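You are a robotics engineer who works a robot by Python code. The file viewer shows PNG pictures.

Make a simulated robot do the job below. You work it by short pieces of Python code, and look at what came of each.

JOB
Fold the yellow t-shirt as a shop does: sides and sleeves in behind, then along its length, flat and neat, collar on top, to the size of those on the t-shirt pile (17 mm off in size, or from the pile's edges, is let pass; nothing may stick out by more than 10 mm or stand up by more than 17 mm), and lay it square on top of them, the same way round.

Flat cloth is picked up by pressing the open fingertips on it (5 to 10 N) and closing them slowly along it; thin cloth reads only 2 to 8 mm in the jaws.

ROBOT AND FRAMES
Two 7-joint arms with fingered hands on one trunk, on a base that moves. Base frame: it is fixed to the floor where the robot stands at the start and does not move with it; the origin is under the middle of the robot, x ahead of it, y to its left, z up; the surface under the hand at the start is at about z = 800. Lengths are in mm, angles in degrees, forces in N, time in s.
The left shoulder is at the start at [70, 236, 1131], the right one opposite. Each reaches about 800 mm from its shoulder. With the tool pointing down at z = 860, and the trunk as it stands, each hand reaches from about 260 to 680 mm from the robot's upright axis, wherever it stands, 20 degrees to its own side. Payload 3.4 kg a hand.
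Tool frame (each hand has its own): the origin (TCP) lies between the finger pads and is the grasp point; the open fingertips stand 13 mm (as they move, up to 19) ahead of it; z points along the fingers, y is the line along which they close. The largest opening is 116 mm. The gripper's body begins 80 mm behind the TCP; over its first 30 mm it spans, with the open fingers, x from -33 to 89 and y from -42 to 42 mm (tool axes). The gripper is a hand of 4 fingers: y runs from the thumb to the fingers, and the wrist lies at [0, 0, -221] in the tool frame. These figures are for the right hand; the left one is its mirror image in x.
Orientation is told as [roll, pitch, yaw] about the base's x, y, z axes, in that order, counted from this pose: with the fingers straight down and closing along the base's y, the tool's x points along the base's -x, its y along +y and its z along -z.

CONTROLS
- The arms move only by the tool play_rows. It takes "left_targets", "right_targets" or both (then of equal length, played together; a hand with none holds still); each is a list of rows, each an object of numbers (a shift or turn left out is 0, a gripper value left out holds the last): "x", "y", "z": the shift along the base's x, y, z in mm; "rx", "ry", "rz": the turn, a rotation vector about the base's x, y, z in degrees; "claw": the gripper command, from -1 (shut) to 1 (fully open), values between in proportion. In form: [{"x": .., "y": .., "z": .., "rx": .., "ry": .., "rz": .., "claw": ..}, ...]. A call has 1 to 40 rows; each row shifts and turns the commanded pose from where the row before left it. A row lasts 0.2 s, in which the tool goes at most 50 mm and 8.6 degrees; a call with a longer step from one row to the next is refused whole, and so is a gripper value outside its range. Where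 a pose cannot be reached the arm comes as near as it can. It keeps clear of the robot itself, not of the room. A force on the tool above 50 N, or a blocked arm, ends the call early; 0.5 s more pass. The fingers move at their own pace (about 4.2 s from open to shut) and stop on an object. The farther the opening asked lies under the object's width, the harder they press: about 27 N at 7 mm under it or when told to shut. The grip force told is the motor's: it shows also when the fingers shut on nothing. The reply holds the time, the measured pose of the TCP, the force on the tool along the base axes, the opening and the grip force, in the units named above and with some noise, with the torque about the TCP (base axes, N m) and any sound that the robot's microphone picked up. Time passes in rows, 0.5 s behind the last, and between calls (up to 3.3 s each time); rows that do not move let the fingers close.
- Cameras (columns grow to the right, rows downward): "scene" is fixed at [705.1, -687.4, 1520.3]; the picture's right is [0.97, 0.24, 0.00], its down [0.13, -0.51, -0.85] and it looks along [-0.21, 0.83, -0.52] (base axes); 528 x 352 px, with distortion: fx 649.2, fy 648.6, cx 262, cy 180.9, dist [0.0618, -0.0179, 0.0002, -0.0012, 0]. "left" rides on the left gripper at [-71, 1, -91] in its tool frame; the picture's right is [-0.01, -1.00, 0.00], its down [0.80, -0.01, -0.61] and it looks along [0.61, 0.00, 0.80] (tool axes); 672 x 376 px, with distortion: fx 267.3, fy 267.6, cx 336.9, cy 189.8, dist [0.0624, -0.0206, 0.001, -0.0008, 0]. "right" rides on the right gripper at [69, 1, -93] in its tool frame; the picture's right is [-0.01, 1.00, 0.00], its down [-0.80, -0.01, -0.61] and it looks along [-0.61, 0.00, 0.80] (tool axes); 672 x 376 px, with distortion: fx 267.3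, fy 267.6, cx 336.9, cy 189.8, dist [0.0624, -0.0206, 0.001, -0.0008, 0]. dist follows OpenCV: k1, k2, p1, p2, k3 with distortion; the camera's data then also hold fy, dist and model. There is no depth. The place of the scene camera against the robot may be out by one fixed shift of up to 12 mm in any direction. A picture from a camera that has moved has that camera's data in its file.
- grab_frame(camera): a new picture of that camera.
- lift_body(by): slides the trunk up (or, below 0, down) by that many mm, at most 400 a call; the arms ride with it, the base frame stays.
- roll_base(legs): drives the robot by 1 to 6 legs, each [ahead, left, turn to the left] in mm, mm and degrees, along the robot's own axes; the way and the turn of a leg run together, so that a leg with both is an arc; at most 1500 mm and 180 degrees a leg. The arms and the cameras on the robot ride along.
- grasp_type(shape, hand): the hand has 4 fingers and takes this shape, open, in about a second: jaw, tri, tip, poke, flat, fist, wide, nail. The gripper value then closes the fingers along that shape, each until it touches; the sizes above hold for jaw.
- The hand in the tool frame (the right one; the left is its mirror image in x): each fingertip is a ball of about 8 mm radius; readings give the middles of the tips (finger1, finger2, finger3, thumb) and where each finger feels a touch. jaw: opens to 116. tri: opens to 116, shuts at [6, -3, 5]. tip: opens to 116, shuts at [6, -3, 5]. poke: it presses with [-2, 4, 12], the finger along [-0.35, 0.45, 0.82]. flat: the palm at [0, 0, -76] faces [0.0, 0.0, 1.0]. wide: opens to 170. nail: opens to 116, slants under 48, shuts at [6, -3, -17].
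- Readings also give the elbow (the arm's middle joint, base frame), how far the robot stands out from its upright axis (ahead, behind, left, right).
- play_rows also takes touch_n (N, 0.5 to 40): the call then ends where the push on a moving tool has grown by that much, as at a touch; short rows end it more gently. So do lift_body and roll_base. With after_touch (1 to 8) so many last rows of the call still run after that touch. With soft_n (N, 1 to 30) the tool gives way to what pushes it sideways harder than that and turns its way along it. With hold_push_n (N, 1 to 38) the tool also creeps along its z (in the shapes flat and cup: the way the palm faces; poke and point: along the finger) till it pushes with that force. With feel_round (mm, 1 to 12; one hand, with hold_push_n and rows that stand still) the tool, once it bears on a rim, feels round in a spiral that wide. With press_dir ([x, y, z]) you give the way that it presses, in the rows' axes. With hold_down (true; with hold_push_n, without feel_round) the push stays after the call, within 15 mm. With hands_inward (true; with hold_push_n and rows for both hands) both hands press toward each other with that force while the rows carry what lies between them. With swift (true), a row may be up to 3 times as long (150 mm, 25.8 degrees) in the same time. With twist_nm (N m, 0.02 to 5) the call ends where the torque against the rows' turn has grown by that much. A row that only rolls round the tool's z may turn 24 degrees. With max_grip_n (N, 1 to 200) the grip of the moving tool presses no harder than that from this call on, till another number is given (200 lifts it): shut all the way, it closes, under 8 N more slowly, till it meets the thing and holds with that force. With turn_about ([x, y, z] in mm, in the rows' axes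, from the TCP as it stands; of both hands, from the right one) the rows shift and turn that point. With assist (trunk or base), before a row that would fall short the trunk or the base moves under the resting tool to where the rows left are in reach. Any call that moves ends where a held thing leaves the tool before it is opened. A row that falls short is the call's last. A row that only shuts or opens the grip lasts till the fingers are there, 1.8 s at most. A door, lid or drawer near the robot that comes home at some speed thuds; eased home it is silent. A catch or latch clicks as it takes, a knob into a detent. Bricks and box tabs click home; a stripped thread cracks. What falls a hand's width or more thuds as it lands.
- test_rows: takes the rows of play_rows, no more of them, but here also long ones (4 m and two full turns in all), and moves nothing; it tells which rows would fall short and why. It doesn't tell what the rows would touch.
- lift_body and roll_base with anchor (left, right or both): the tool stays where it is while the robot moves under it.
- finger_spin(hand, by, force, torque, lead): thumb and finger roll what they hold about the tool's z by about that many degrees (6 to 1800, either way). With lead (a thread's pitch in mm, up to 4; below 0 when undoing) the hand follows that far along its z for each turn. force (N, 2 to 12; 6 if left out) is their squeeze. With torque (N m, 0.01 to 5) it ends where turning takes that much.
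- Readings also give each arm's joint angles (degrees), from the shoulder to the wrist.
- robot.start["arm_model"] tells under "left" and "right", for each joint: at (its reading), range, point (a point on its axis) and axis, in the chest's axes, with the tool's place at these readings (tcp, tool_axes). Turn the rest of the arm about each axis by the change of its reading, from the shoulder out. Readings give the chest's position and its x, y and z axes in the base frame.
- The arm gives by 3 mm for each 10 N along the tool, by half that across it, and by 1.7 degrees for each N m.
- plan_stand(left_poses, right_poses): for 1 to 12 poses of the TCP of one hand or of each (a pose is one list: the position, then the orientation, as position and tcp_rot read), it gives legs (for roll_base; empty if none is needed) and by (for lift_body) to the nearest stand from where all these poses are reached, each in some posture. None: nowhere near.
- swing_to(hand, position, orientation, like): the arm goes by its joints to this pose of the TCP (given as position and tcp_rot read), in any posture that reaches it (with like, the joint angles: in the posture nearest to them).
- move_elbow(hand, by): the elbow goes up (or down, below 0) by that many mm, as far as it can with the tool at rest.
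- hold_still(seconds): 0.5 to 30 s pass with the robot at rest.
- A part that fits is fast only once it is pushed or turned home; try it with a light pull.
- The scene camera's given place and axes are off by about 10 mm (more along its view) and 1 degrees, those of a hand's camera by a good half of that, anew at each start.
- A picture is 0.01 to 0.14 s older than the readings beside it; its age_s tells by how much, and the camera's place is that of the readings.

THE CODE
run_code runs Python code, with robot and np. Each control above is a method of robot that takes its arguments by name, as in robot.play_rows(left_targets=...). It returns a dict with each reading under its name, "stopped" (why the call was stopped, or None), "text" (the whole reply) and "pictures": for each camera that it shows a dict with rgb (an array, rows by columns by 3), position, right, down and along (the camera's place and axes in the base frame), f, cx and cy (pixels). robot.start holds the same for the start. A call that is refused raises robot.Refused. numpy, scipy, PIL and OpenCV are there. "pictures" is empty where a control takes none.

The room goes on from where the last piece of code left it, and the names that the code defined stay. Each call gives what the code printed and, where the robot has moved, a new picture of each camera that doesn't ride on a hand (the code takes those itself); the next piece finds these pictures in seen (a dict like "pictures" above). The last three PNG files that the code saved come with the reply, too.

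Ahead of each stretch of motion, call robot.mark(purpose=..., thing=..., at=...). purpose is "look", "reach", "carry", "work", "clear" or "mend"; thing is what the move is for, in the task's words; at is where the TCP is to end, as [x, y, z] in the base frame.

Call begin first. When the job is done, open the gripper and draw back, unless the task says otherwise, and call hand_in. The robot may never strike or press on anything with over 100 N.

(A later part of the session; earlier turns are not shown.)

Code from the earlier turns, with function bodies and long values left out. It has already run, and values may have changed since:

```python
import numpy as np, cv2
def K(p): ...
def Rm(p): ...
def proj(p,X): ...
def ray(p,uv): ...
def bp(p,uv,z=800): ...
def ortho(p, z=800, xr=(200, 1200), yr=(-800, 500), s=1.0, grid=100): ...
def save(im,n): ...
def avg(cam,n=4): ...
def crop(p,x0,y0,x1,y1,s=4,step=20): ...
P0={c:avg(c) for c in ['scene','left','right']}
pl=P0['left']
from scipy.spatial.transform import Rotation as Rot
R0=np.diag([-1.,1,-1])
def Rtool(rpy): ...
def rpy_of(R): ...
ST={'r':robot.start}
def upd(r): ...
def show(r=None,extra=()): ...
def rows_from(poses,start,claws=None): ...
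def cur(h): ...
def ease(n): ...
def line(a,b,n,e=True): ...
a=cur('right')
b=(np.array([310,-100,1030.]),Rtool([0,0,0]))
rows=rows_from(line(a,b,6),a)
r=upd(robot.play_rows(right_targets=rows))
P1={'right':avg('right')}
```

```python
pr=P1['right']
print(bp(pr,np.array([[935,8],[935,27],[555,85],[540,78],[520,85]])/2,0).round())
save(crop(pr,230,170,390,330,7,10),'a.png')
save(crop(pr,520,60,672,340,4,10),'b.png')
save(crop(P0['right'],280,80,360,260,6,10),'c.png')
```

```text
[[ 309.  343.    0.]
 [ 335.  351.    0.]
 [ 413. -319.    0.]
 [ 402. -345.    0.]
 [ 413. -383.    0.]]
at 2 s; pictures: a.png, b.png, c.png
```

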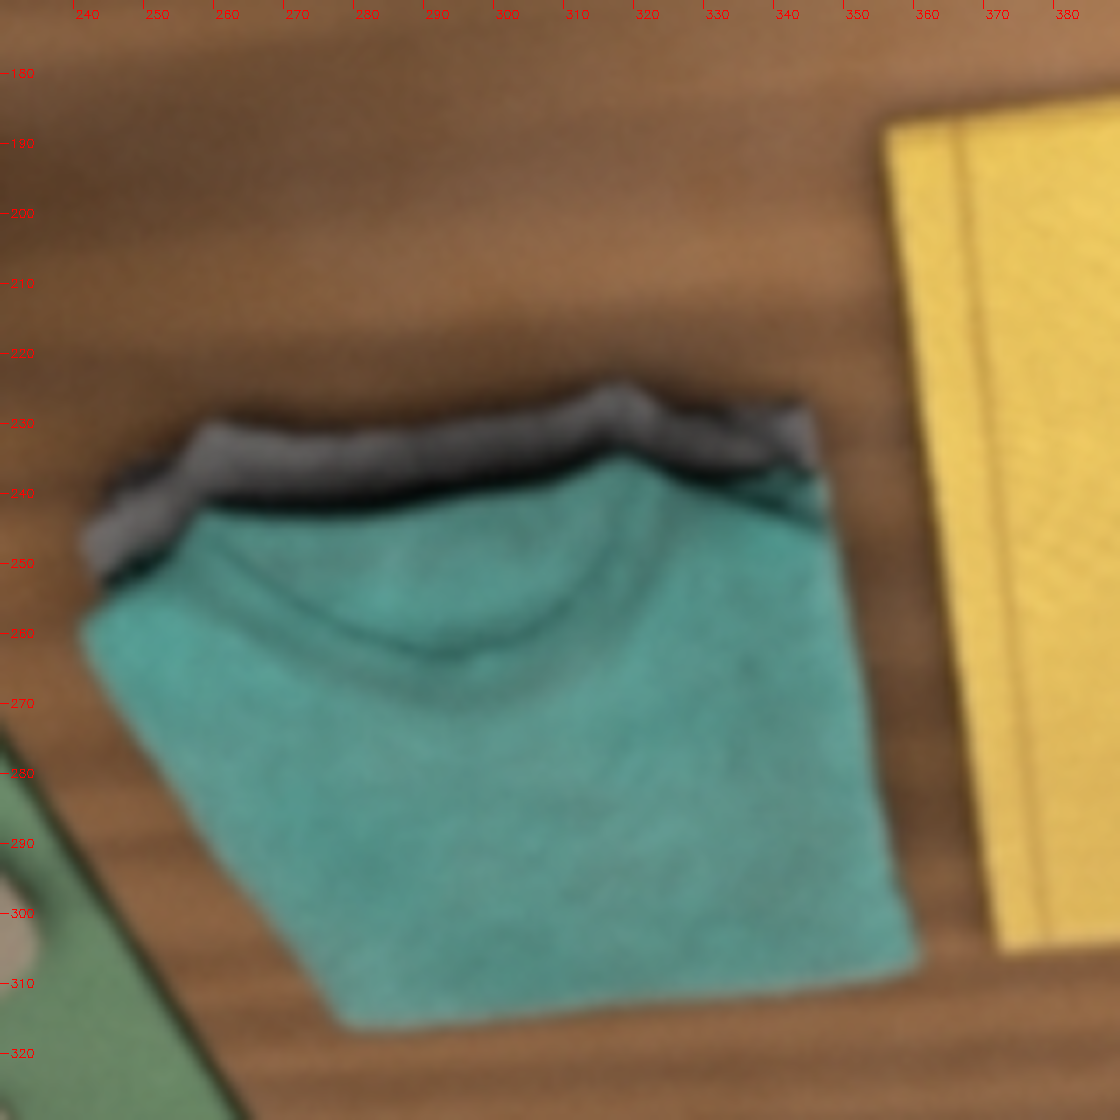

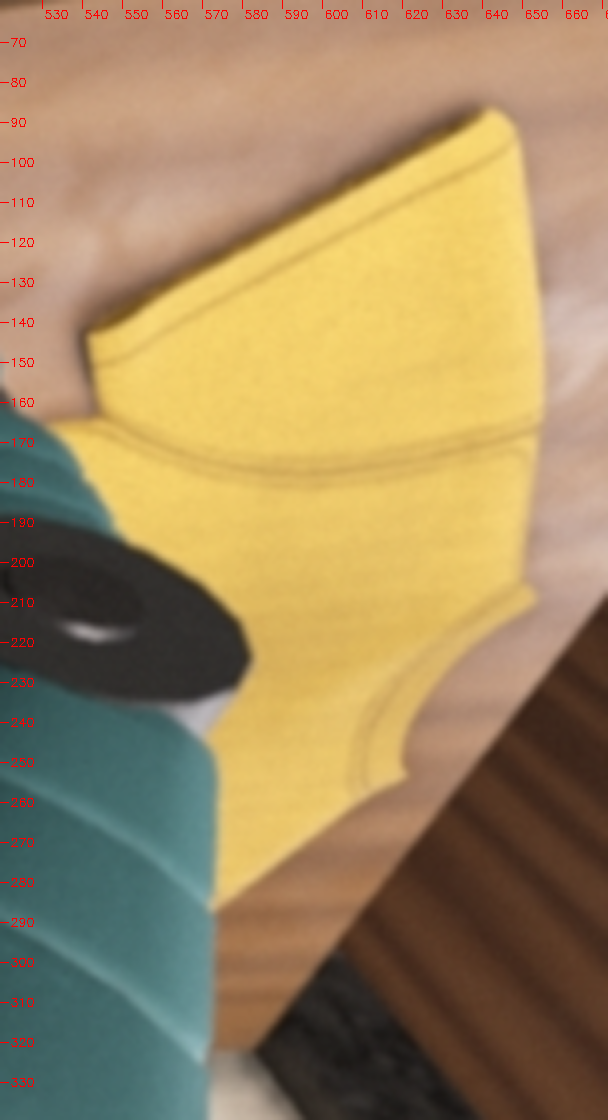

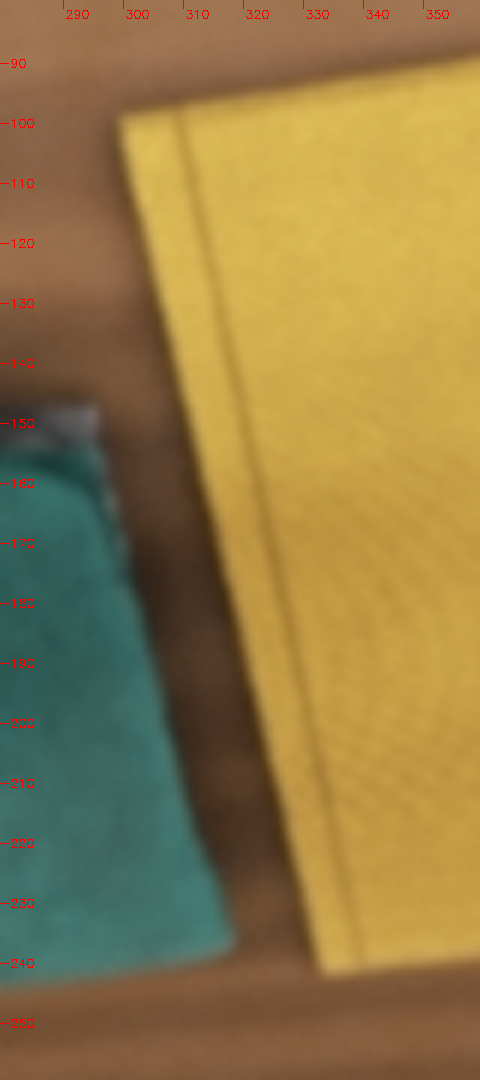

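```python
from scipy.optimize import least_squares
def cp(x0,y0,s,px,py): return (x0+px/s-0.5,y0+py/s-0.5)
VIEWS={'s0':('scene',P0['scene']),'l0':('left',P0['left']),'r0':('right',P0['right']),'r1':('right',P1['right'])}
OBS=[]
def add(v,x0,y0,s,d):
    for k,(px,py) in d.items(): OBS.append((v,k,cp(x0,y0,s,px,py)))
add('s0',160,160,4,dict(nsT=(115,235),nsB=(202,361),nArm=(294,348),cN=(578,126),cF=(794,140),fsT=(1274,311),fsB=(1175,428),fArm=(1081,403),tNL=(76,72),tFL=(1324,146),nSh=(391,165),fSh=(986,200)))
add('l0',230,0,5,dict(nsT=(566,328),nsB=(908,25),tNL=(128,549)))
add('r0',440,0,4,dict(nsB=(120,174),nArm=(149,277),cN=(598,491),cF=(501,711),nSh=(571,281)))
add('r0',280,80,6,dict(hN=(118,116),hF=(322,977)))
add('r1',230,170,7,dict(hN=(884,127),hF=(1000,955),pFL=(924,969),pFR=(343,1031),pcL=(622,453),pcR=(201,508),psR=(77,627),gcL=(620,381),gcR=(206,420),gsL=(811,403),pNeck=(440,657)))
add('r0',170,120,7,dict(pFL=(1047,824),pFR=(490,903),pcL=(680,208),pcR=(264,274),psR=(156,402),gcL=(684,150),gcR=(281,201),gsL=(885,194),pNeck=(520,445)))
add('r1',520,60,4,dict(nsT=(493,106),nsB=(86,334),nArm=(101,417),cN=(539,598),cF=(409,776),nSh=(542,427),tFL=(255,1050)))
add('r0',0,0,2,dict(tNR=(136,35),tFR=(484,574)))
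add('r1',0,0,2,dict(tNR=(263,245),tFR=(546,684)))
CAL={c:np.zeros(6) for c in ['scene','left','right']}
def corr(p,c):
    q=dict(p); R=Rm(p); R2=Rot.from_rotvec(np.radians(c[3:])).as_matrix()@R
    q['position']=p['position']+c[:3]@R
    q['right'],q['down'],q['along']=R2; return q
def BA(zt_prior=(800,5),verbose=True,planes=None):
    names=sorted({k for v,k,uv in OBS})
    X0=[]
    for k in names:
        v,_,uv=[o for o in OBS if o[1]==k][-1]; X0.append(bp(VIEWS[v][1],uv,805)[0])
    cams=['scene','left','right']
    def res(x):
        C={c:x[6*i:6*i+6] for i,c in enumerate(cams)}; zt=x[18]; X=dict(zip(names,x[19:].reshape(-1,3)))
        V={v:corr(p,C[c]) for v,(c,p) in VIEWS.items()}
        out=[]
        for v,k,uv in OBS: out+=list((proj(V[v],X[k])[0]-uv)/0.6)
        out+=list(C['scene']/[10,10,15,1,1,1])+list(C['left']/[4,4,6,.6,.6,.6])+list(C['right']/[4,4,6,.6,.6,.6])
        out.append((zt-zt_prior[0])/zt_prior[1])
        for k in names:
            if k[0]=='t': out.append((X[k][2]-zt)/0.3)
            elif k[0] in 'nfch': out.append((X[k][2]-zt-3)/2)
        return np.array(out)
    x0=np.r_[np.zeros(18),800,np.ravel(X0)]
    s=least_squares(res,x0,loss='soft_l1',f_scale=2)
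    for i,c in enumerate(cams): CAL[c]=s.x[6*i:6*i+6]
    X=dict(zip(names,s.x[19:].reshape(-1,3)))
    if verbose:
        print({c:CAL[c].round(2).tolist() for c in cams},'zt',s.x[18].round(1))
        rr=res(s.x)[:2*len(OBS)].reshape(-1,2)*0.6
        print('rms',np.sqrt((rr**2).mean()),[(o[0],o[1],r.round(1).tolist()) for o,r in zip(OBS,rr) if abs(r).max()>1])
    return X,s.x[18]
X,zt=BA()
for k in X: print(k,X[k].round(1))
```

```text
{'scene': [5.09, 5.81, 22.11, 0.84, -0.54, -0.06], 'left': [2.95, 2.07, 0.29, 0.34, -0.57, -0.01], 'right': [2.07, 1.27, 0.07, 0.33, 0.34, -0.54]} zt 799.3
rms 0.18429984568873278 []
cF [643.8 400.8 802.6]
cN [538.2 387.7 801.6]
fArm [783.3 229.7 802.3]
fSh [736.8 372.1 802.3]
fsB [821.5 222.5 802.3]
fsT [864.3 315.7 802.3]
gcL [ 552.3 -135.4  811.2]
gcR [ 565.9 -235.8  808.1]
gsL [569.9 -90.5 802. ]
hF [818.  -31.4 803. ]
hN [485.8 -75.  802.6]
nArm [450.4 185.6 802. ]
nSh [457.3 333.9 802.5]
nsB [416.5 164.6 804.2]
nsT [347.8 246.9 802.8]
pFL [759.2 -59.6 840.1]
pFR [ 790.  -230.7  839. ]
pNeck [ 619.4 -182.6  837.3]
pcL [ 559.  -134.4  827.5]
pcR [ 573.6 -234.   829.1]
psR [ 604.5 -267.   837.4]
tFL [893.4 463.7 799.3]
tFR [ 989.4 -283.1  799.3]
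tNL [281.  381.1 799.3]
tNR [ 379.5 -359.1  799.3]
at 2 s; pictures: none, as the robot has not moved
```

```python
TH=7.6; O=np.array([652.,-53.2])
def R2(a): a=np.radians(a); return np.array([[np.cos(a),-np.sin(a)],[np.sin(a),np.cos(a)]])
def W(u,v,z=802,O=O,th=TH): return np.r_[O+R2(th)@[u,v],z]
def UV(p,O=O,th=TH):
    p=np.asarray(p,float); q=(p[...,:2]-O)@R2(th)
    return np.concatenate([q,p[...,2:]],-1)
def ortho2(cam,p,z=802,ur=(-320,320),vr=(-280,490),s=1.6,grid=50,O=O,th=TH,gam=1.0):
    p=corr(p,CAL[cam])
    us=np.arange(ur[1],ur[0],-1/s); vs=np.arange(vr[1],vr[0],-1/s)
    U,V=np.meshgrid(us,vs,indexing='ij')
    XY=np.stack([U.ravel(),V.ravel()],1)@R2(th).T+O
    uv=proj(p,np.c_[XY,np.full(U.size,z)]).reshape(U.shape+(2,)).astype(np.float32)
    im=np.ascontiguousarray(cv2.remap(p['rgb'],uv[...,0],uv[...,1],cv2.INTER_CUBIC))
    if gam!=1: im=(255*(im/255.)**gam).astype(np.uint8)
    if grid:
        ov=im.copy()
        for x in range(int(np.ceil(ur[0]/grid)*grid),int(ur[1])+1,grid):
            r=int(round((ur[1]-x)*s)); cv2.line(ov,(0,r),(im.shape[1],r),(255,255,255) if x else (0,0,255),1)
            for I in (im,ov): cv2.putText(I,str(x),(2,r-2),0,0.45,(255,0,0),1)
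        for y in range(int(np.ceil(vr[0]/grid)*grid),int(vr[1])+1,grid):
            c=int(round((vr[1]-y)*s)); cv2.line(ov,(c,0),(c,im.shape[0]),(255,255,255) if y else (0,0,255),1)
            for I in (im,ov): cv2.putText(I,str(y),(c+2,12),0,0.45,(255,0,0),1)
        im=cv2.addWeighted(im,0.7,ov,0.3,0)
    return im
for k in X: print(k,UV(X[k]).round(1).tolist(),end='; ')
OP=np.array([670.,-164.]); TP=10.5
a=[ortho2('right',p,836,(-150,150),(-130,130),2.5,20,OP,TP) for p in (P0['right'],P1['right'])]
save(np.hstack(a),'a.png')
save(ortho2('scene',P0['scene']),'b.png')
print()
for v in [[935,8],[935,27],[555,85],[540,78]]: print(UV(bp(corr(P1['right'],CAL['right']),np.array(v)/2,0)[0]).round())
print(UV([-1.9,4.7,0]))
AM=robot.start['arm_model']
def fk(h,q):
    m=AM[h]; R=np.eye(3); t=np.zeros(3); pts=[]
    for i in range(7):
        a=np.array(m['axis'][i]); a=a/np.linalg.norm(a); p=np.array(m['point'][i])
        pts.append(R@p+t)
        Ri=Rot.from_rotvec(a*np.radians(q[i]-m['at'][i])).as_matrix()
        t=R@(p-Ri@p)+t; R=R@Ri
    return R@np.array(m['tcp'])+t,R@np.array(m['tool_axes']).T,np.array(pts)
def ik(h,p,R,q0,wreg=0.01,marg=3):
    lo,hi=np.array(AM[h]['range']).T
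    def res(q):
        a,b,_=fk(h,q)
        return np.r_[a-p,3*Rot.from_matrix(b@R.T).as_rotvec(degrees=True),wreg*(q-q0)]
    s=least_squares(res,np.clip(q0,lo+marg+.1,hi-marg-.1),bounds=(lo+marg,hi-marg))
    return s.x,np.linalg.norm(s.fun[:6])
print(fk('right',ST['r']['right_joint angles'])[0]+ST['r']['chest position'])
for e in [2,10,20,30,120,140,144]:
    q=np.array(AM['right']['at']);q[3]=e;pts=fk('right',q)[2];print(e,np.linalg.norm(pts[5]-pts[1]).round())
```

```text
cF [51.9, 451.1, 802.6]; cN [-54.5, 452.1, 801.6]; fArm [167.6, 263.0, 802.3]; fSh [140.4, 410.4, 802.3]; fsB [204.4, 250.9, 802.3]; fsT [259.3, 337.6, 802.3]; gcL [-109.7, -68.3, 811.2]; gcR [-109.5, -169.6, 808.1]; gsL [-86.3, -26.1, 802.0]; hF [167.4, -0.4, 803.0]; hN [-167.6, 0.4, 802.6]; nArm [-168.3, 263.4, 802.0]; nSh [-141.8, 409.4, 802.5]; nsB [-204.6, 247.1, 804.2]; nsT [-261.8, 337.7, 802.8]; pFL [105.4, -20.5, 840.1]; pFR [113.3, -194.2, 839.0]; pNeck [-49.5, -124.0, 837.3]; pcL [-102.9, -68.2, 827.5]; pcR [-101.6, -168.9, 829.1]; psR [-75.3, -205.6, 837.4]; tFL [307.7, 480.4, 799.3]; tFR [304.1, -272.5, 799.3]; tNL [-310.3, 479.5, 799.3]; tNR [-310.6, -267.2, 799.3]; 
[-275.  440.    0.]
[-248.  444.    0.]
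[-267. -232.    0.]
[-282. -256.    0.]
[-640.49819677  143.87383337    0.        ]
[ 306.48326694 -102.48354548 1031.71409228]
2 578.0
10 580.0
20 578.0
30 572.0
120 339.0
140 253.0
144 235.0
at 2 s; pictures: a.png, b.png
```

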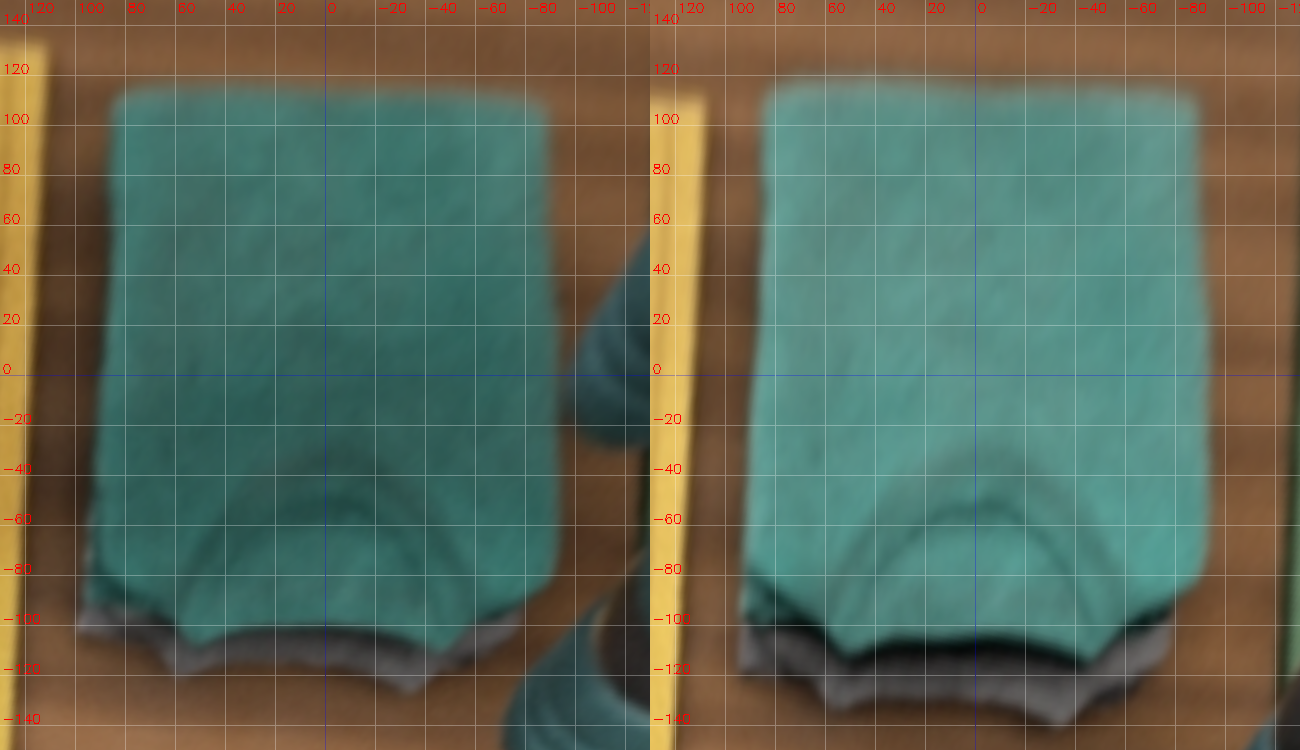

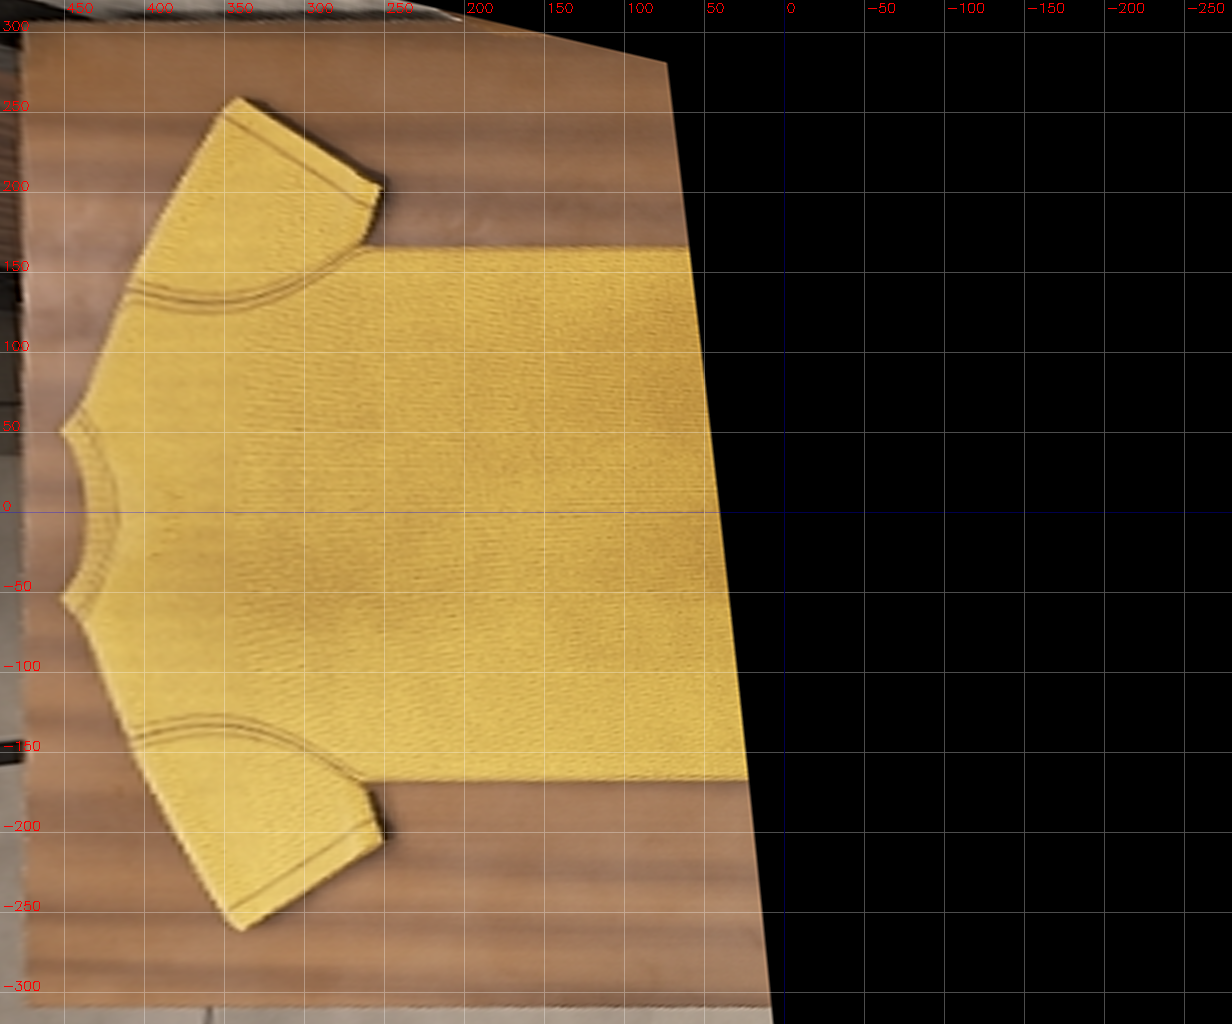

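```python
def drive_leg(u,v,head):
    x,y,h=ST['r']['robot x, y, heading']
    d=R2(-h)@(W(u,v)[:2]-[x,y]); t=head-h
    d=R2(-t/2)@d
    if abs(t)>1e-3: d=d*(np.radians(t)/2)/np.sin(np.radians(t)/2)
    return [float(d[0]),float(d[1]),float(t)]
leg=drive_leg(-485,120,TH); print(leg)
robot.mark(purpose='reach',thing='yellow t-shirt, near side and sleeve',at=W(-160,25,1030).round().tolist())
r=upd(robot.roll_base(legs=[leg])); show(); print(UV(list(r['robot x, y, heading'][:2])+[0]))
P2={'right':avg('right'),'left':avg('left')}
r=upd(robot.grasp_type(shape='tip',hand='right'))
r=upd(robot.grasp_type(shape='tip',hand='left')); print(r['text'])
P3={'right':avg('right'),'left':avg('left')}
save(np.vstack([P3['right']['rgb'],P3['left']['rgb']]),'a.png')
save(ortho2('right',P2['right']),'b.png')
save(ortho2('left',P2['left']),'c.png')
```

```text
[156.8535071064394, -13.525787729283234, 7.6]
t 4.4 stopped None base [158.2, -1.2, 7.9] chest [160.4, -2.1, 1130.8]
  left [491.5, 306.2, 1116.0] [-0.1, 0.2, 7.9] F [-0.3, 0.7, 0.6] w 115.9 g 0.0 q [153.8, 60.2, -123.8, 113.3, 125.4, -101.0, 137.5]
  right [477.9, -61.4, 1030.1] [-0.1, 0.2, 7.8] F [-0.3, 0.1, 0.3] w 115.9 g 0.3 q [127.0, 42.7, -99.3, 129.7, 121.1, -85.9, -6.4]
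[-482.58490148  116.8514136     0.        ]
time_s: 6.2
left_position: [490.2, 306.0, 1116.6]
left_tcp_rot: [-0.1, 0.1, 7.9]
left_contact_force: [-0.4, 1.1, 0.0]
left_moment: [-0.17, -0.04, -0.02]
left_gripper_width: 115.9
left_finger_force: 0.1
left_shape: tip
left_fingertips: [[-19.3, 66.7, 4.9], [19.0, 66.3, 5.4], [19.1, -66.4, 5.8], [-19.1, -66.3, 5.6]]
left_joint angles: [153.8, 60.3, -123.8, 113.3, 125.4, -101.0, 137.5]
left_elbow: [246.0, 475.0, 1264.0]
right_position: [476.6, -61.6, 1030.6]
right_tcp_rot: [-0.1, 0.1, 7.8]
right_contact_force: [-0.2, 0.2, 0.0]
right_moment: [-0.07, -0.01, 0.0]
right_gripper_width: 115.9
right_finger_force: 0.0
right_shape: tip
right_fingertips: [[19.2, 65.9, 5.1], [-18.7, 66.0, 5.2], [-18.6, -66.2, 5.2], [19.4, -65.3, 5.1]]
right_joint angles: [127.0, 42.7, -99.3, 129.8, 121.1, -85.9, -6.4]
right_elbow: [458.0, -367.0, 1260.0]
trunk travel left (down, up): [-638.0, 302.0]
robot x, y, heading: [158.2, -1.2, 7.9]
stands out: [470.0, 260.0, 540.0, 460.0]
chest position: [159.2, -2.2, 1130.8]
chest axes: [[0.9907, 0.136, -0.002], [-0.136, 0.9907, -0.0005], [0.002, 0.0008, 1.0]]
at 6 s; pictures: scene, a.png, b.png, c.png
```

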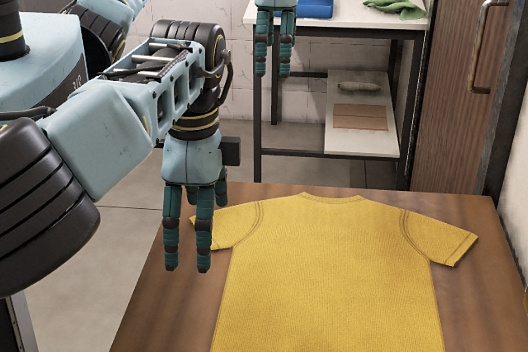

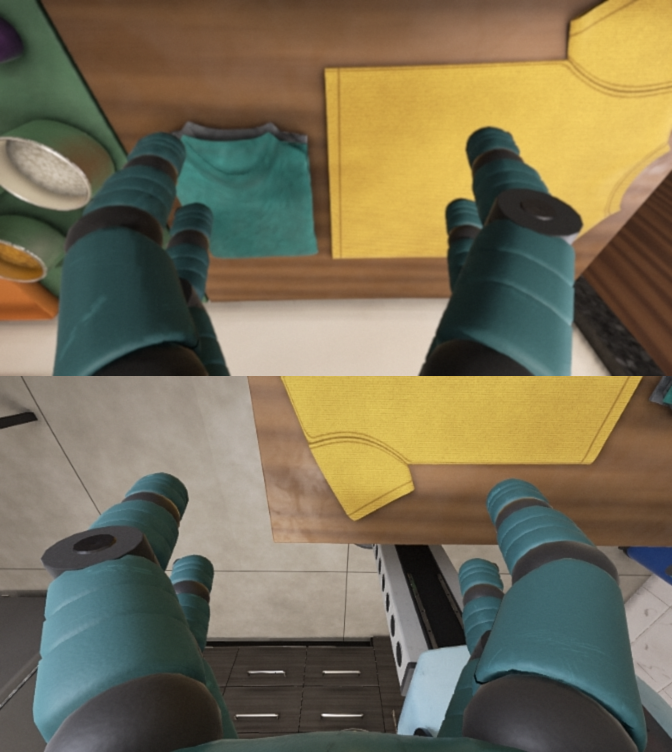

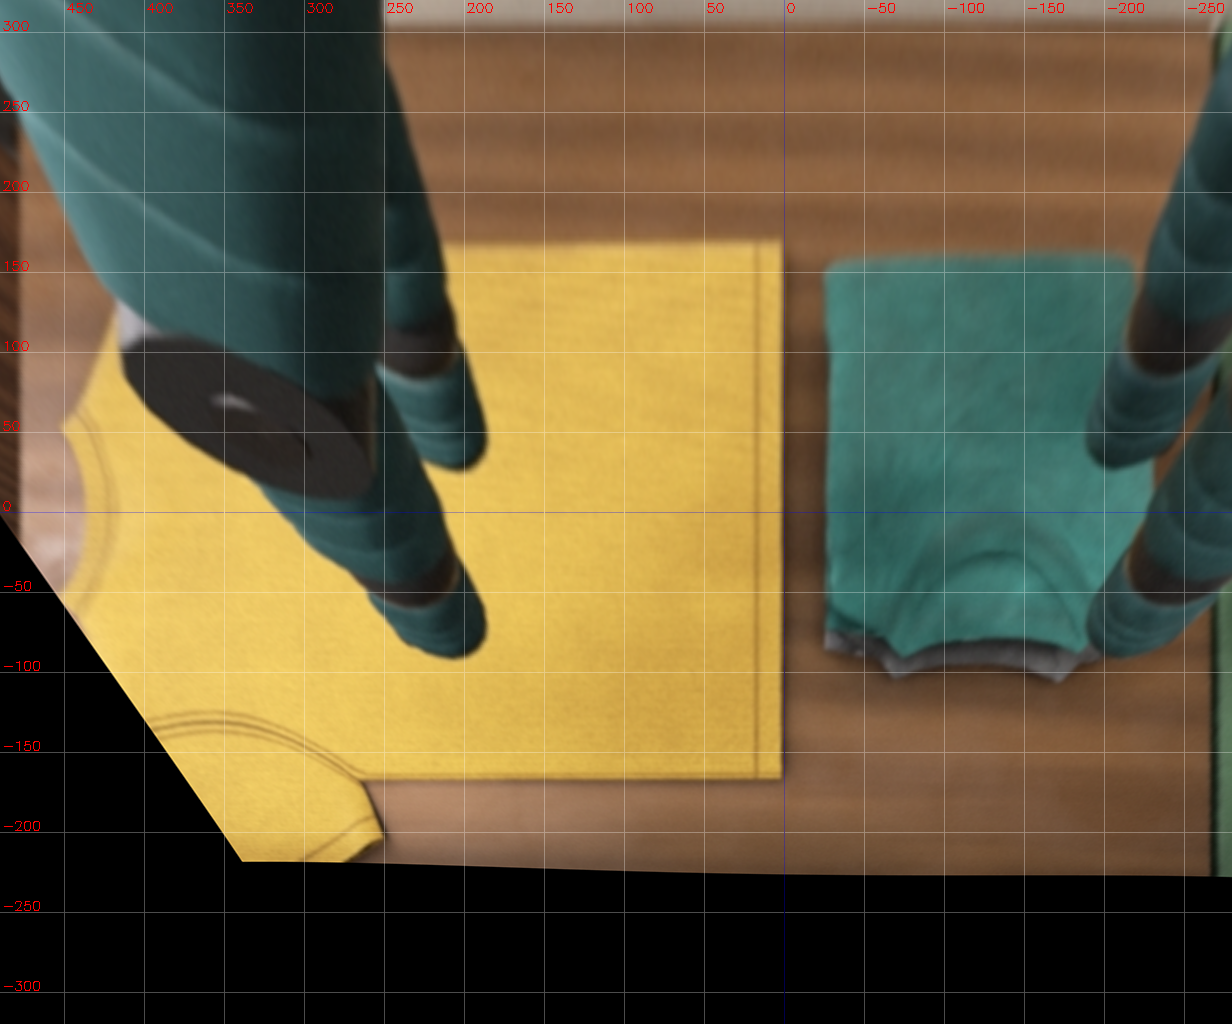

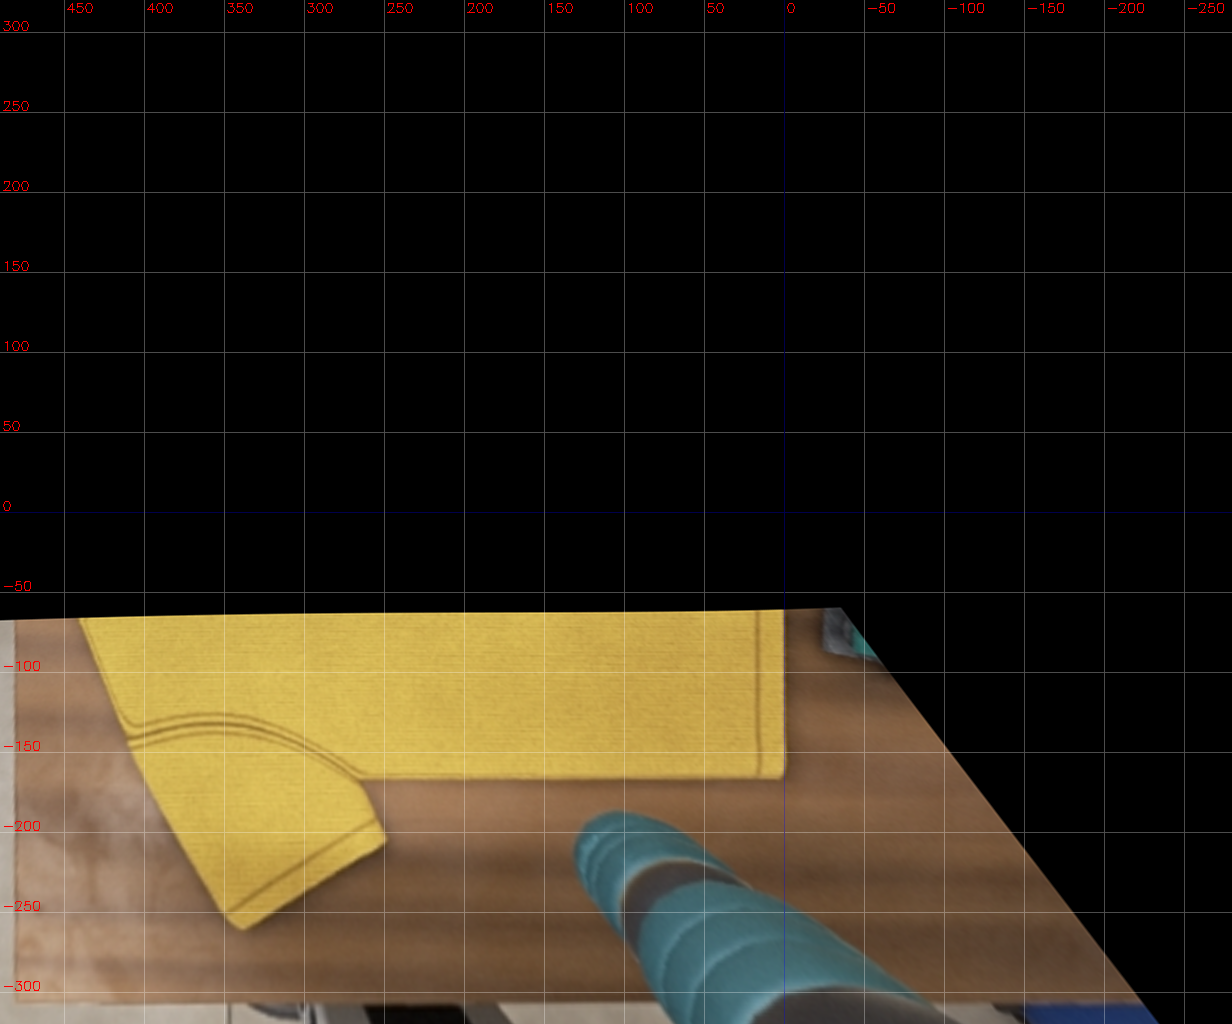

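```python
r=upd(robot.grasp_type(shape='jaw',hand='right')); r=upd(robot.grasp_type(shape='jaw',hand='left'))
def Rh(yaw,tilt,roll=0):
    # yaw about z in table axes; tilt about closing axis (+: fingers point along the hand's forward); roll about hand's forward axis
    return Rot.from_euler('z',TH+yaw,degrees=True).as_matrix()@Rot.from_euler('y',-tilt,degrees=True).as_matrix()@Rot.from_euler('x',roll,degrees=True).as_matrix()@R0
def pose(u,v,z,yaw,tilt,px=-19,roll=0):
    R=Rh(yaw,tilt,roll); return (W(u,v,z)-R@np.array([px,0,5.]),R)
def claw(w): return float(np.clip(2*w/116-1,-1,1))
def pinch(h,px=-19):
    p,R=cur(h); return UV(p+R@np.array([px,0,5.]))
def tips(h):
    p,R=cur(h); return UV(p+np.array(ST['r'][h+'_fingertips'])@R.T)
CMD={}
def start_of(h): return CMD.get(h) or cur(h)
def play(L=None,Rr=None,cl=None,cr=None,test=False,**kw):
    a={}
    if L is not None: a['left_targets']=rows_from(L,start_of('left'),cl)
    if Rr is not None: a['right_targets']=rows_from(Rr,start_of('right'),cr)
    if test:
        t=robot.test_rows(**a)['text']; print(t); return t
    r=upd(robot.play_rows(**a,**kw))
    free=r['stopped'] is None and 'hold_push_n' not in kw and 'soft_n' not in kw
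    for h,pp in (('left',L),('right',Rr)):
        if pp is not None: CMD[h]=pp[-1] if free else None
    return r
def chest_frame(p,R):
    C=np.array(ST['r']['chest axes']).T; return C.T@(p-ST['r']['chest position']),C.T@R
def chk(h,poses,q=None):
    q=np.array(ST['r'][h+'_joint angles']) if q is None else q
    out=[]
    for p,R in poses:
        q,e=ik(h,*chest_frame(p,R),q); out.append((q.round().tolist(),round(e,1)))
    return out
gL=(-238.4,317.4); gR=(-158,29)
hl=pose(*gL,835,32,-20); hr=pose(*gR,835,0,-20)
n=16
L=line(cur('left'),hl,n); Rr=line(cur('right'),hr,n)
cl=[claw(30)]*n
play(L,Rr,cl,cl,test=True)
print(chk('left',[hl,pose(*gL,811,32,-20),pose(-91,317,930,0,-20),pose(53,317,822,-32,-25)]))
print(chk('right',[hr,pose(*gR,811,0,-20),pose(-91,43,865,0,-25),pose(-27,43,822,0,-35)]))
```

```text
left hand would fall short: row 12, 13, 14, 15 (row 12: joint 3, 7 at its end (1 is at the shoulder); short by 9.0 mm and 1.0 degrees; another posture of the arm reaches the last pose; with assist the robot looks for a place from which the rows are in reach)
left fingertips at the last pose, as now bent (base frame): [[331.0, 280.0, 836.0], [303.0, 257.0, 849.0], [387.0, 156.0, 849.0], [415.0, 178.0, 836.0]]
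right fingertips at the last pose, as now bent (base frame): [[447.0, 16.0, 848.0], [483.0, 20.0, 835.0], [500.0, -110.0, 835.0], [465.0, -115.0, 848.0]]
[([122.0, 73.0, -144.0, 138.0, 107.0, -67.0, 169.0], np.float64(25.0)), ([117.0, 71.0, -144.0, 136.0, 103.0, -63.0, 169.0], np.float64(24.1)), ([121.0, 47.0, -124.0, 108.0, 123.0, -87.0, 140.0], np.float64(0.0)), ([95.0, 13.0, -125.0, 49.0, 116.0, -93.0, 87.0], np.float64(0.0))]
[([101.0, 33.0, -115.0, 116.0, 111.0, -73.0, -16.0], np.float64(0.0)), ([98.0, 32.0, -117.0, 114.0, 108.0, -71.0, -16.0], np.float64(0.0)), ([99.0, 25.0, -110.0, 94.0, 120.0, -85.0, -28.0], np.float64(0.0)), ([87.0, 10.0, -110.0, 55.0, 124.0, -98.0, -48.0], np.float64(0.0))]
at 8 s; pictures: scene
```

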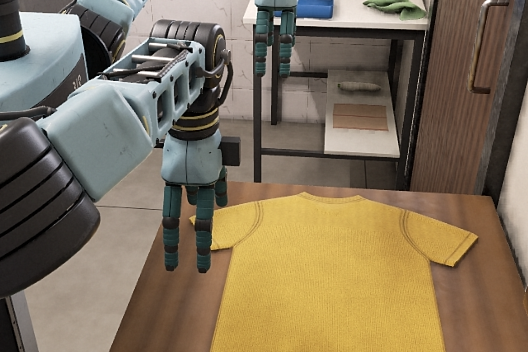

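```python
def poseL(u,v,z,yaw,tilt,px=-19,roll=0): return pose(u,v,z,yaw-180,-tilt,-px,-roll)
hl=poseL(*gL,835,32,-20)
n=24
L=line(cur('left'),hl,n); Rr=line(cur('right'),hr,n)
cl=[claw(30)]*n
t=play(L,Rr,cl,cl,test=True)
print(chk('left',L[3::4]+[poseL(*gL,811,32,-20),poseL(-91,317,930,0,-20),poseL(53,317,822,-32,-25)]))
if t.startswith('every row'):
    robot.mark(purpose='reach',thing='yellow t-shirt: near cuff and near hem corner',at=hr[0].round().tolist())
    r=play(L,Rr,cl,cl); show(); print(tips('left').round(1),tips('right').round(1))
    P4={'right':avg('right'),'left':avg('left')}
    save(cv2.resize(np.vstack([P4['right']['rgb'],P4['left']['rgb']]),None,fx=1.6,fy=1.6,interpolation=cv2.INTER_CUBIC),'a.png')
    save(np.hstack([ortho2('left',P4['left'],802,(-300,-50),(220,420),3,20),ortho2('right',P4['right'],802,(-220,30),(-70,130),3,20)]),'b.png')
```

```text
every row is in reach
left fingertips at the last pose, as now bent (base frame): [[387.0, 156.0, 848.0], [415.0, 178.0, 835.0], [331.0, 280.0, 835.0], [303.0, 257.0, 848.0]]
right fingertips at the last pose, as now bent (base frame): [[448.0, 15.0, 847.0], [483.0, 20.0, 834.0], [500.0, -111.0, 834.0], [465.0, -115.0, 847.0]]
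[([152.0, 67.0, -123.0, 121.0, 123.0, -97.0, 123.0], np.float64(0.0)), ([148.0, 75.0, -125.0, 130.0, 120.0, -92.0, 101.0], np.float64(0.0)), ([142.0, 81.0, -128.0, 138.0, 115.0, -87.0, 71.0], np.float64(0.0)), ([140.0, 80.0, -140.0, 141.0, 111.0, -79.0, 40.0], np.float64(3.5)), ([131.0, 73.0, -144.0, 141.0, 107.0, -70.0, 15.0], np.float64(6.2)), ([123.0, 67.0, -144.0, 141.0, 103.0, -65.0, 2.0], np.float64(5.1)), ([118.0, 67.0, -144.0, 141.0, 97.0, -62.0, 4.0], np.float64(0.0)), ([120.0, 47.0, -122.0, 108.0, 122.0, -88.0, -40.0], np.float64(0.0)), ([94.0, 14.0, -124.0, 49.0, 115.0, -94.0, -93.0], np.float64(0.0))]
t 13.3 stopped None base [158.2, -1.2, 7.9] chest [159.2, -2.0, 1131.0]
  left [360.7, 219.5, 846.1] [0.1, -20.1, -140.5] F [0.0, 0.4, -0.2] w 29.8 g 0.0 q [105.2, 75.1, -124.7, 143.5, 96.5, -72.3, 4.9]
  right [475.5, -47.5, 846.3] [-0.3, 20.0, 7.5] F [1.6, -0.1, -0.4] w 28.7 g 0.0 q [100.9, 32.8, -115.2, 116.1, 110.5, -73.1, -15.3]
[[-257.   279.3  848.5]
 [-226.7  297.9  835. ]
 [-250.9  336.6  835. ]
 [-281.7  317.5  847.9]] [[-193.3   52.   847.9]
 [-158.6   51.1  833.7]
 [-158.     6.3  835.9]
 [-193.     6.2  848.8]]
at 13 s; pictures: scene, a.png, b.png
```

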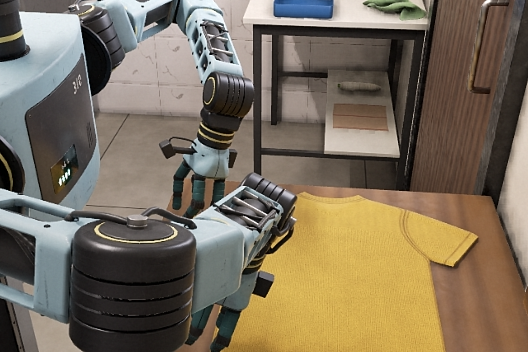

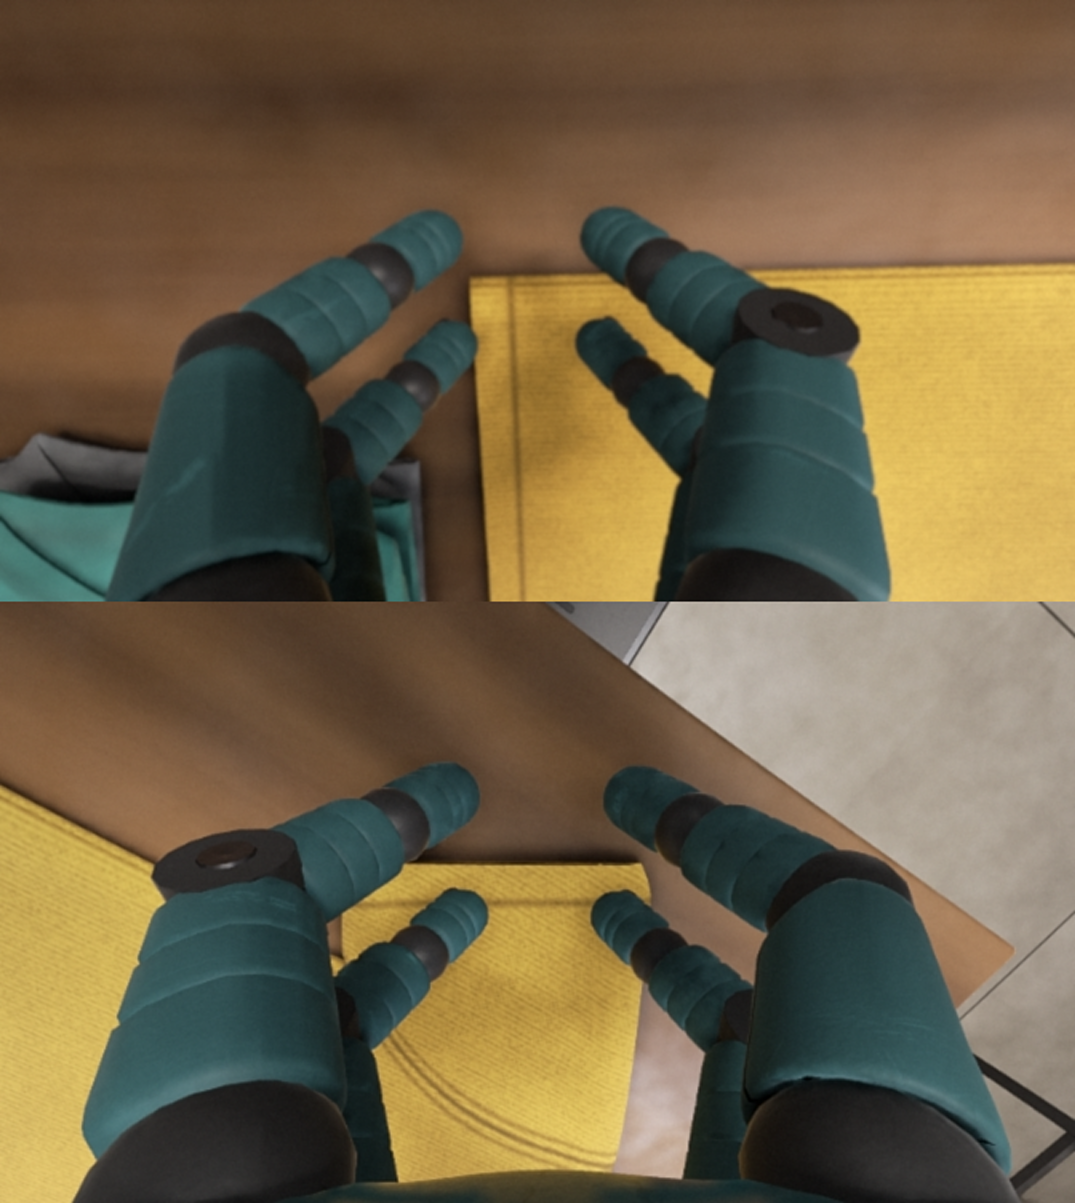

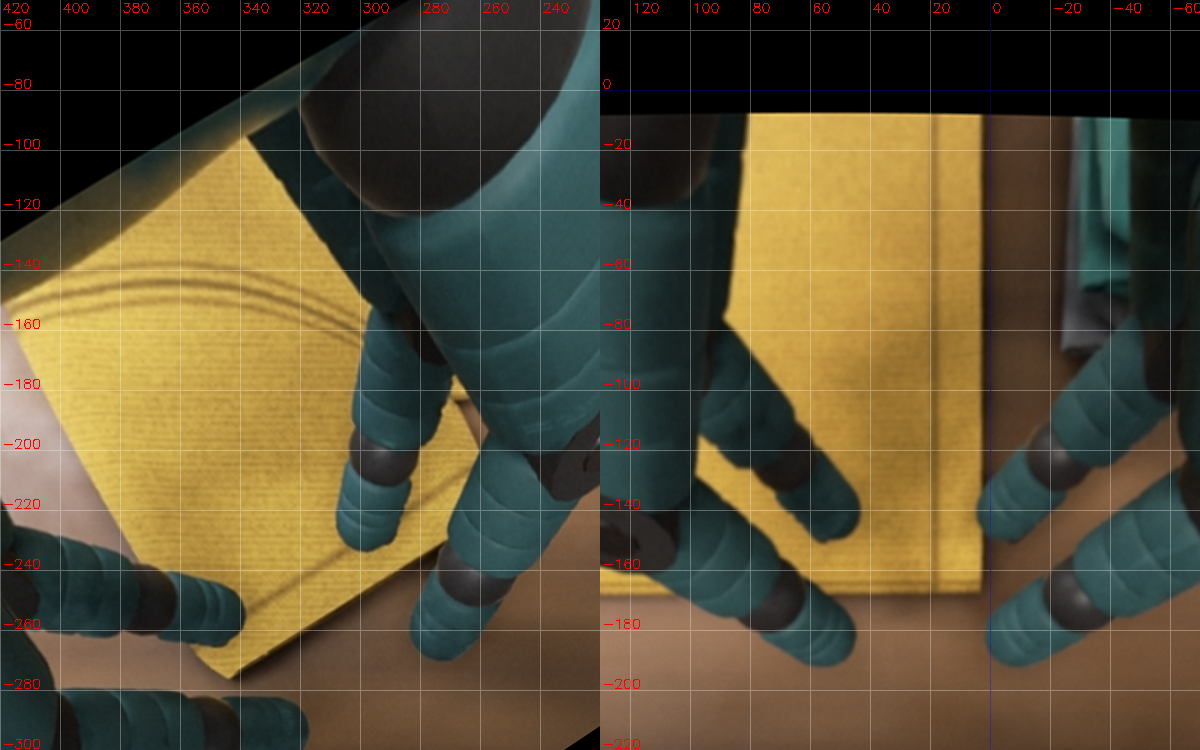

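```python
VIEWS.update({'l2':('left',P2['left']),'r2':('right',P2['right']),'l4':('left',P4['left']),'r4':('right',P4['right'])})
def patches(items,half=16,s=6,cols=7):
    tiles=[];meta=[]
    for v,k in items:
        c,p=VIEWS[v]; uv=proj(corr(p,CAL[c]),X[k] if isinstance(k,str) else k[1])[0]
        name=k if isinstance(k,str) else k[0]
        x0,y0=int(round(uv[0]))-half,int(round(uv[1]))-half
        pad=cv2.copyMakeBorder(p['rgb'],100,100,100,100,cv2.BORDER_CONSTANT)
        t=pad[y0+100:y0+100+2*half,x0+100:x0+100+2*half]
        if t.shape[:2]!=(2*half,2*half): t=np.zeros((2*half,2*half,3),np.uint8)
        t=cv2.resize(t,None,fx=s,fy=s,interpolation=cv2.INTER_CUBIC)
        q=((uv-[x0,y0]+0.5)*s).astype(int); cv2.circle(t,tuple(map(int,q)),2,(255,0,0),-1)
        cv2.putText(t,v+' '+name,(2,12),0,0.45,(255,255,255),1); cv2.rectangle(t,(0,0),(t.shape[1]-1,t.shape[0]-1),(0,0,0),1)
        i=len(tiles); meta.append((v,name,x0,y0,(i%cols)*2*half*s,(i//cols)*2*half*s,s)); tiles.append(t)
    while len(tiles)%cols: tiles.append(np.zeros_like(tiles[0]))
    return np.vstack([np.hstack(tiles[i:i+cols]) for i in range(0,len(tiles),cols)]),meta
def addp(meta,pts):
    for m,pt in zip(meta,pts):
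        if pt is not None: OBS.append((m[0],m[1],cp(m[2],m[3],m[6],pt[0]-m[4],pt[1]-m[5])))
im,meta=patches([('l2',k) for k in ['nsT','nsB','nArm','nSh','hN','tNL']]+[('r2',k) for k in ['nsB','nArm','hN','hF','cF','pFL','pcL','gcL','gcR']]+[('r4','hN'),('r4','gsL'),('r4','gcL')],half=16,s=7,cols=6)
save(im,'a.png')
save(crop(P4['left'],180,60,672,376,3,20),'b.png')
for h in ['left','right']:
    p,R=cur(h); T=p+np.array(ST['r'][h+'_fingertips'])@R.T
    print(h,proj(corr(P4[h],CAL[h]),T).round(1).tolist())
print(proj(corr(P4['left'],CAL['left']),[X['nsT'],X['tNL'],X['nSh'],X['nArm']]))
```

```text
left [[269.3, 142.1], [280.1, 211.7], [373.3, 212.1], [382.8, 140.9]]
right [[389.6, 136.2], [379.8, 203.8], [289.1, 208.0], [276.7, 139.1]]
[[377.62265399 177.85873134]
 [605.44064823 229.65863147]
 [364.0281494  360.01310952]
 [195.55759464 237.86612555]]
at 13 s; pictures: a.png, b.png
```

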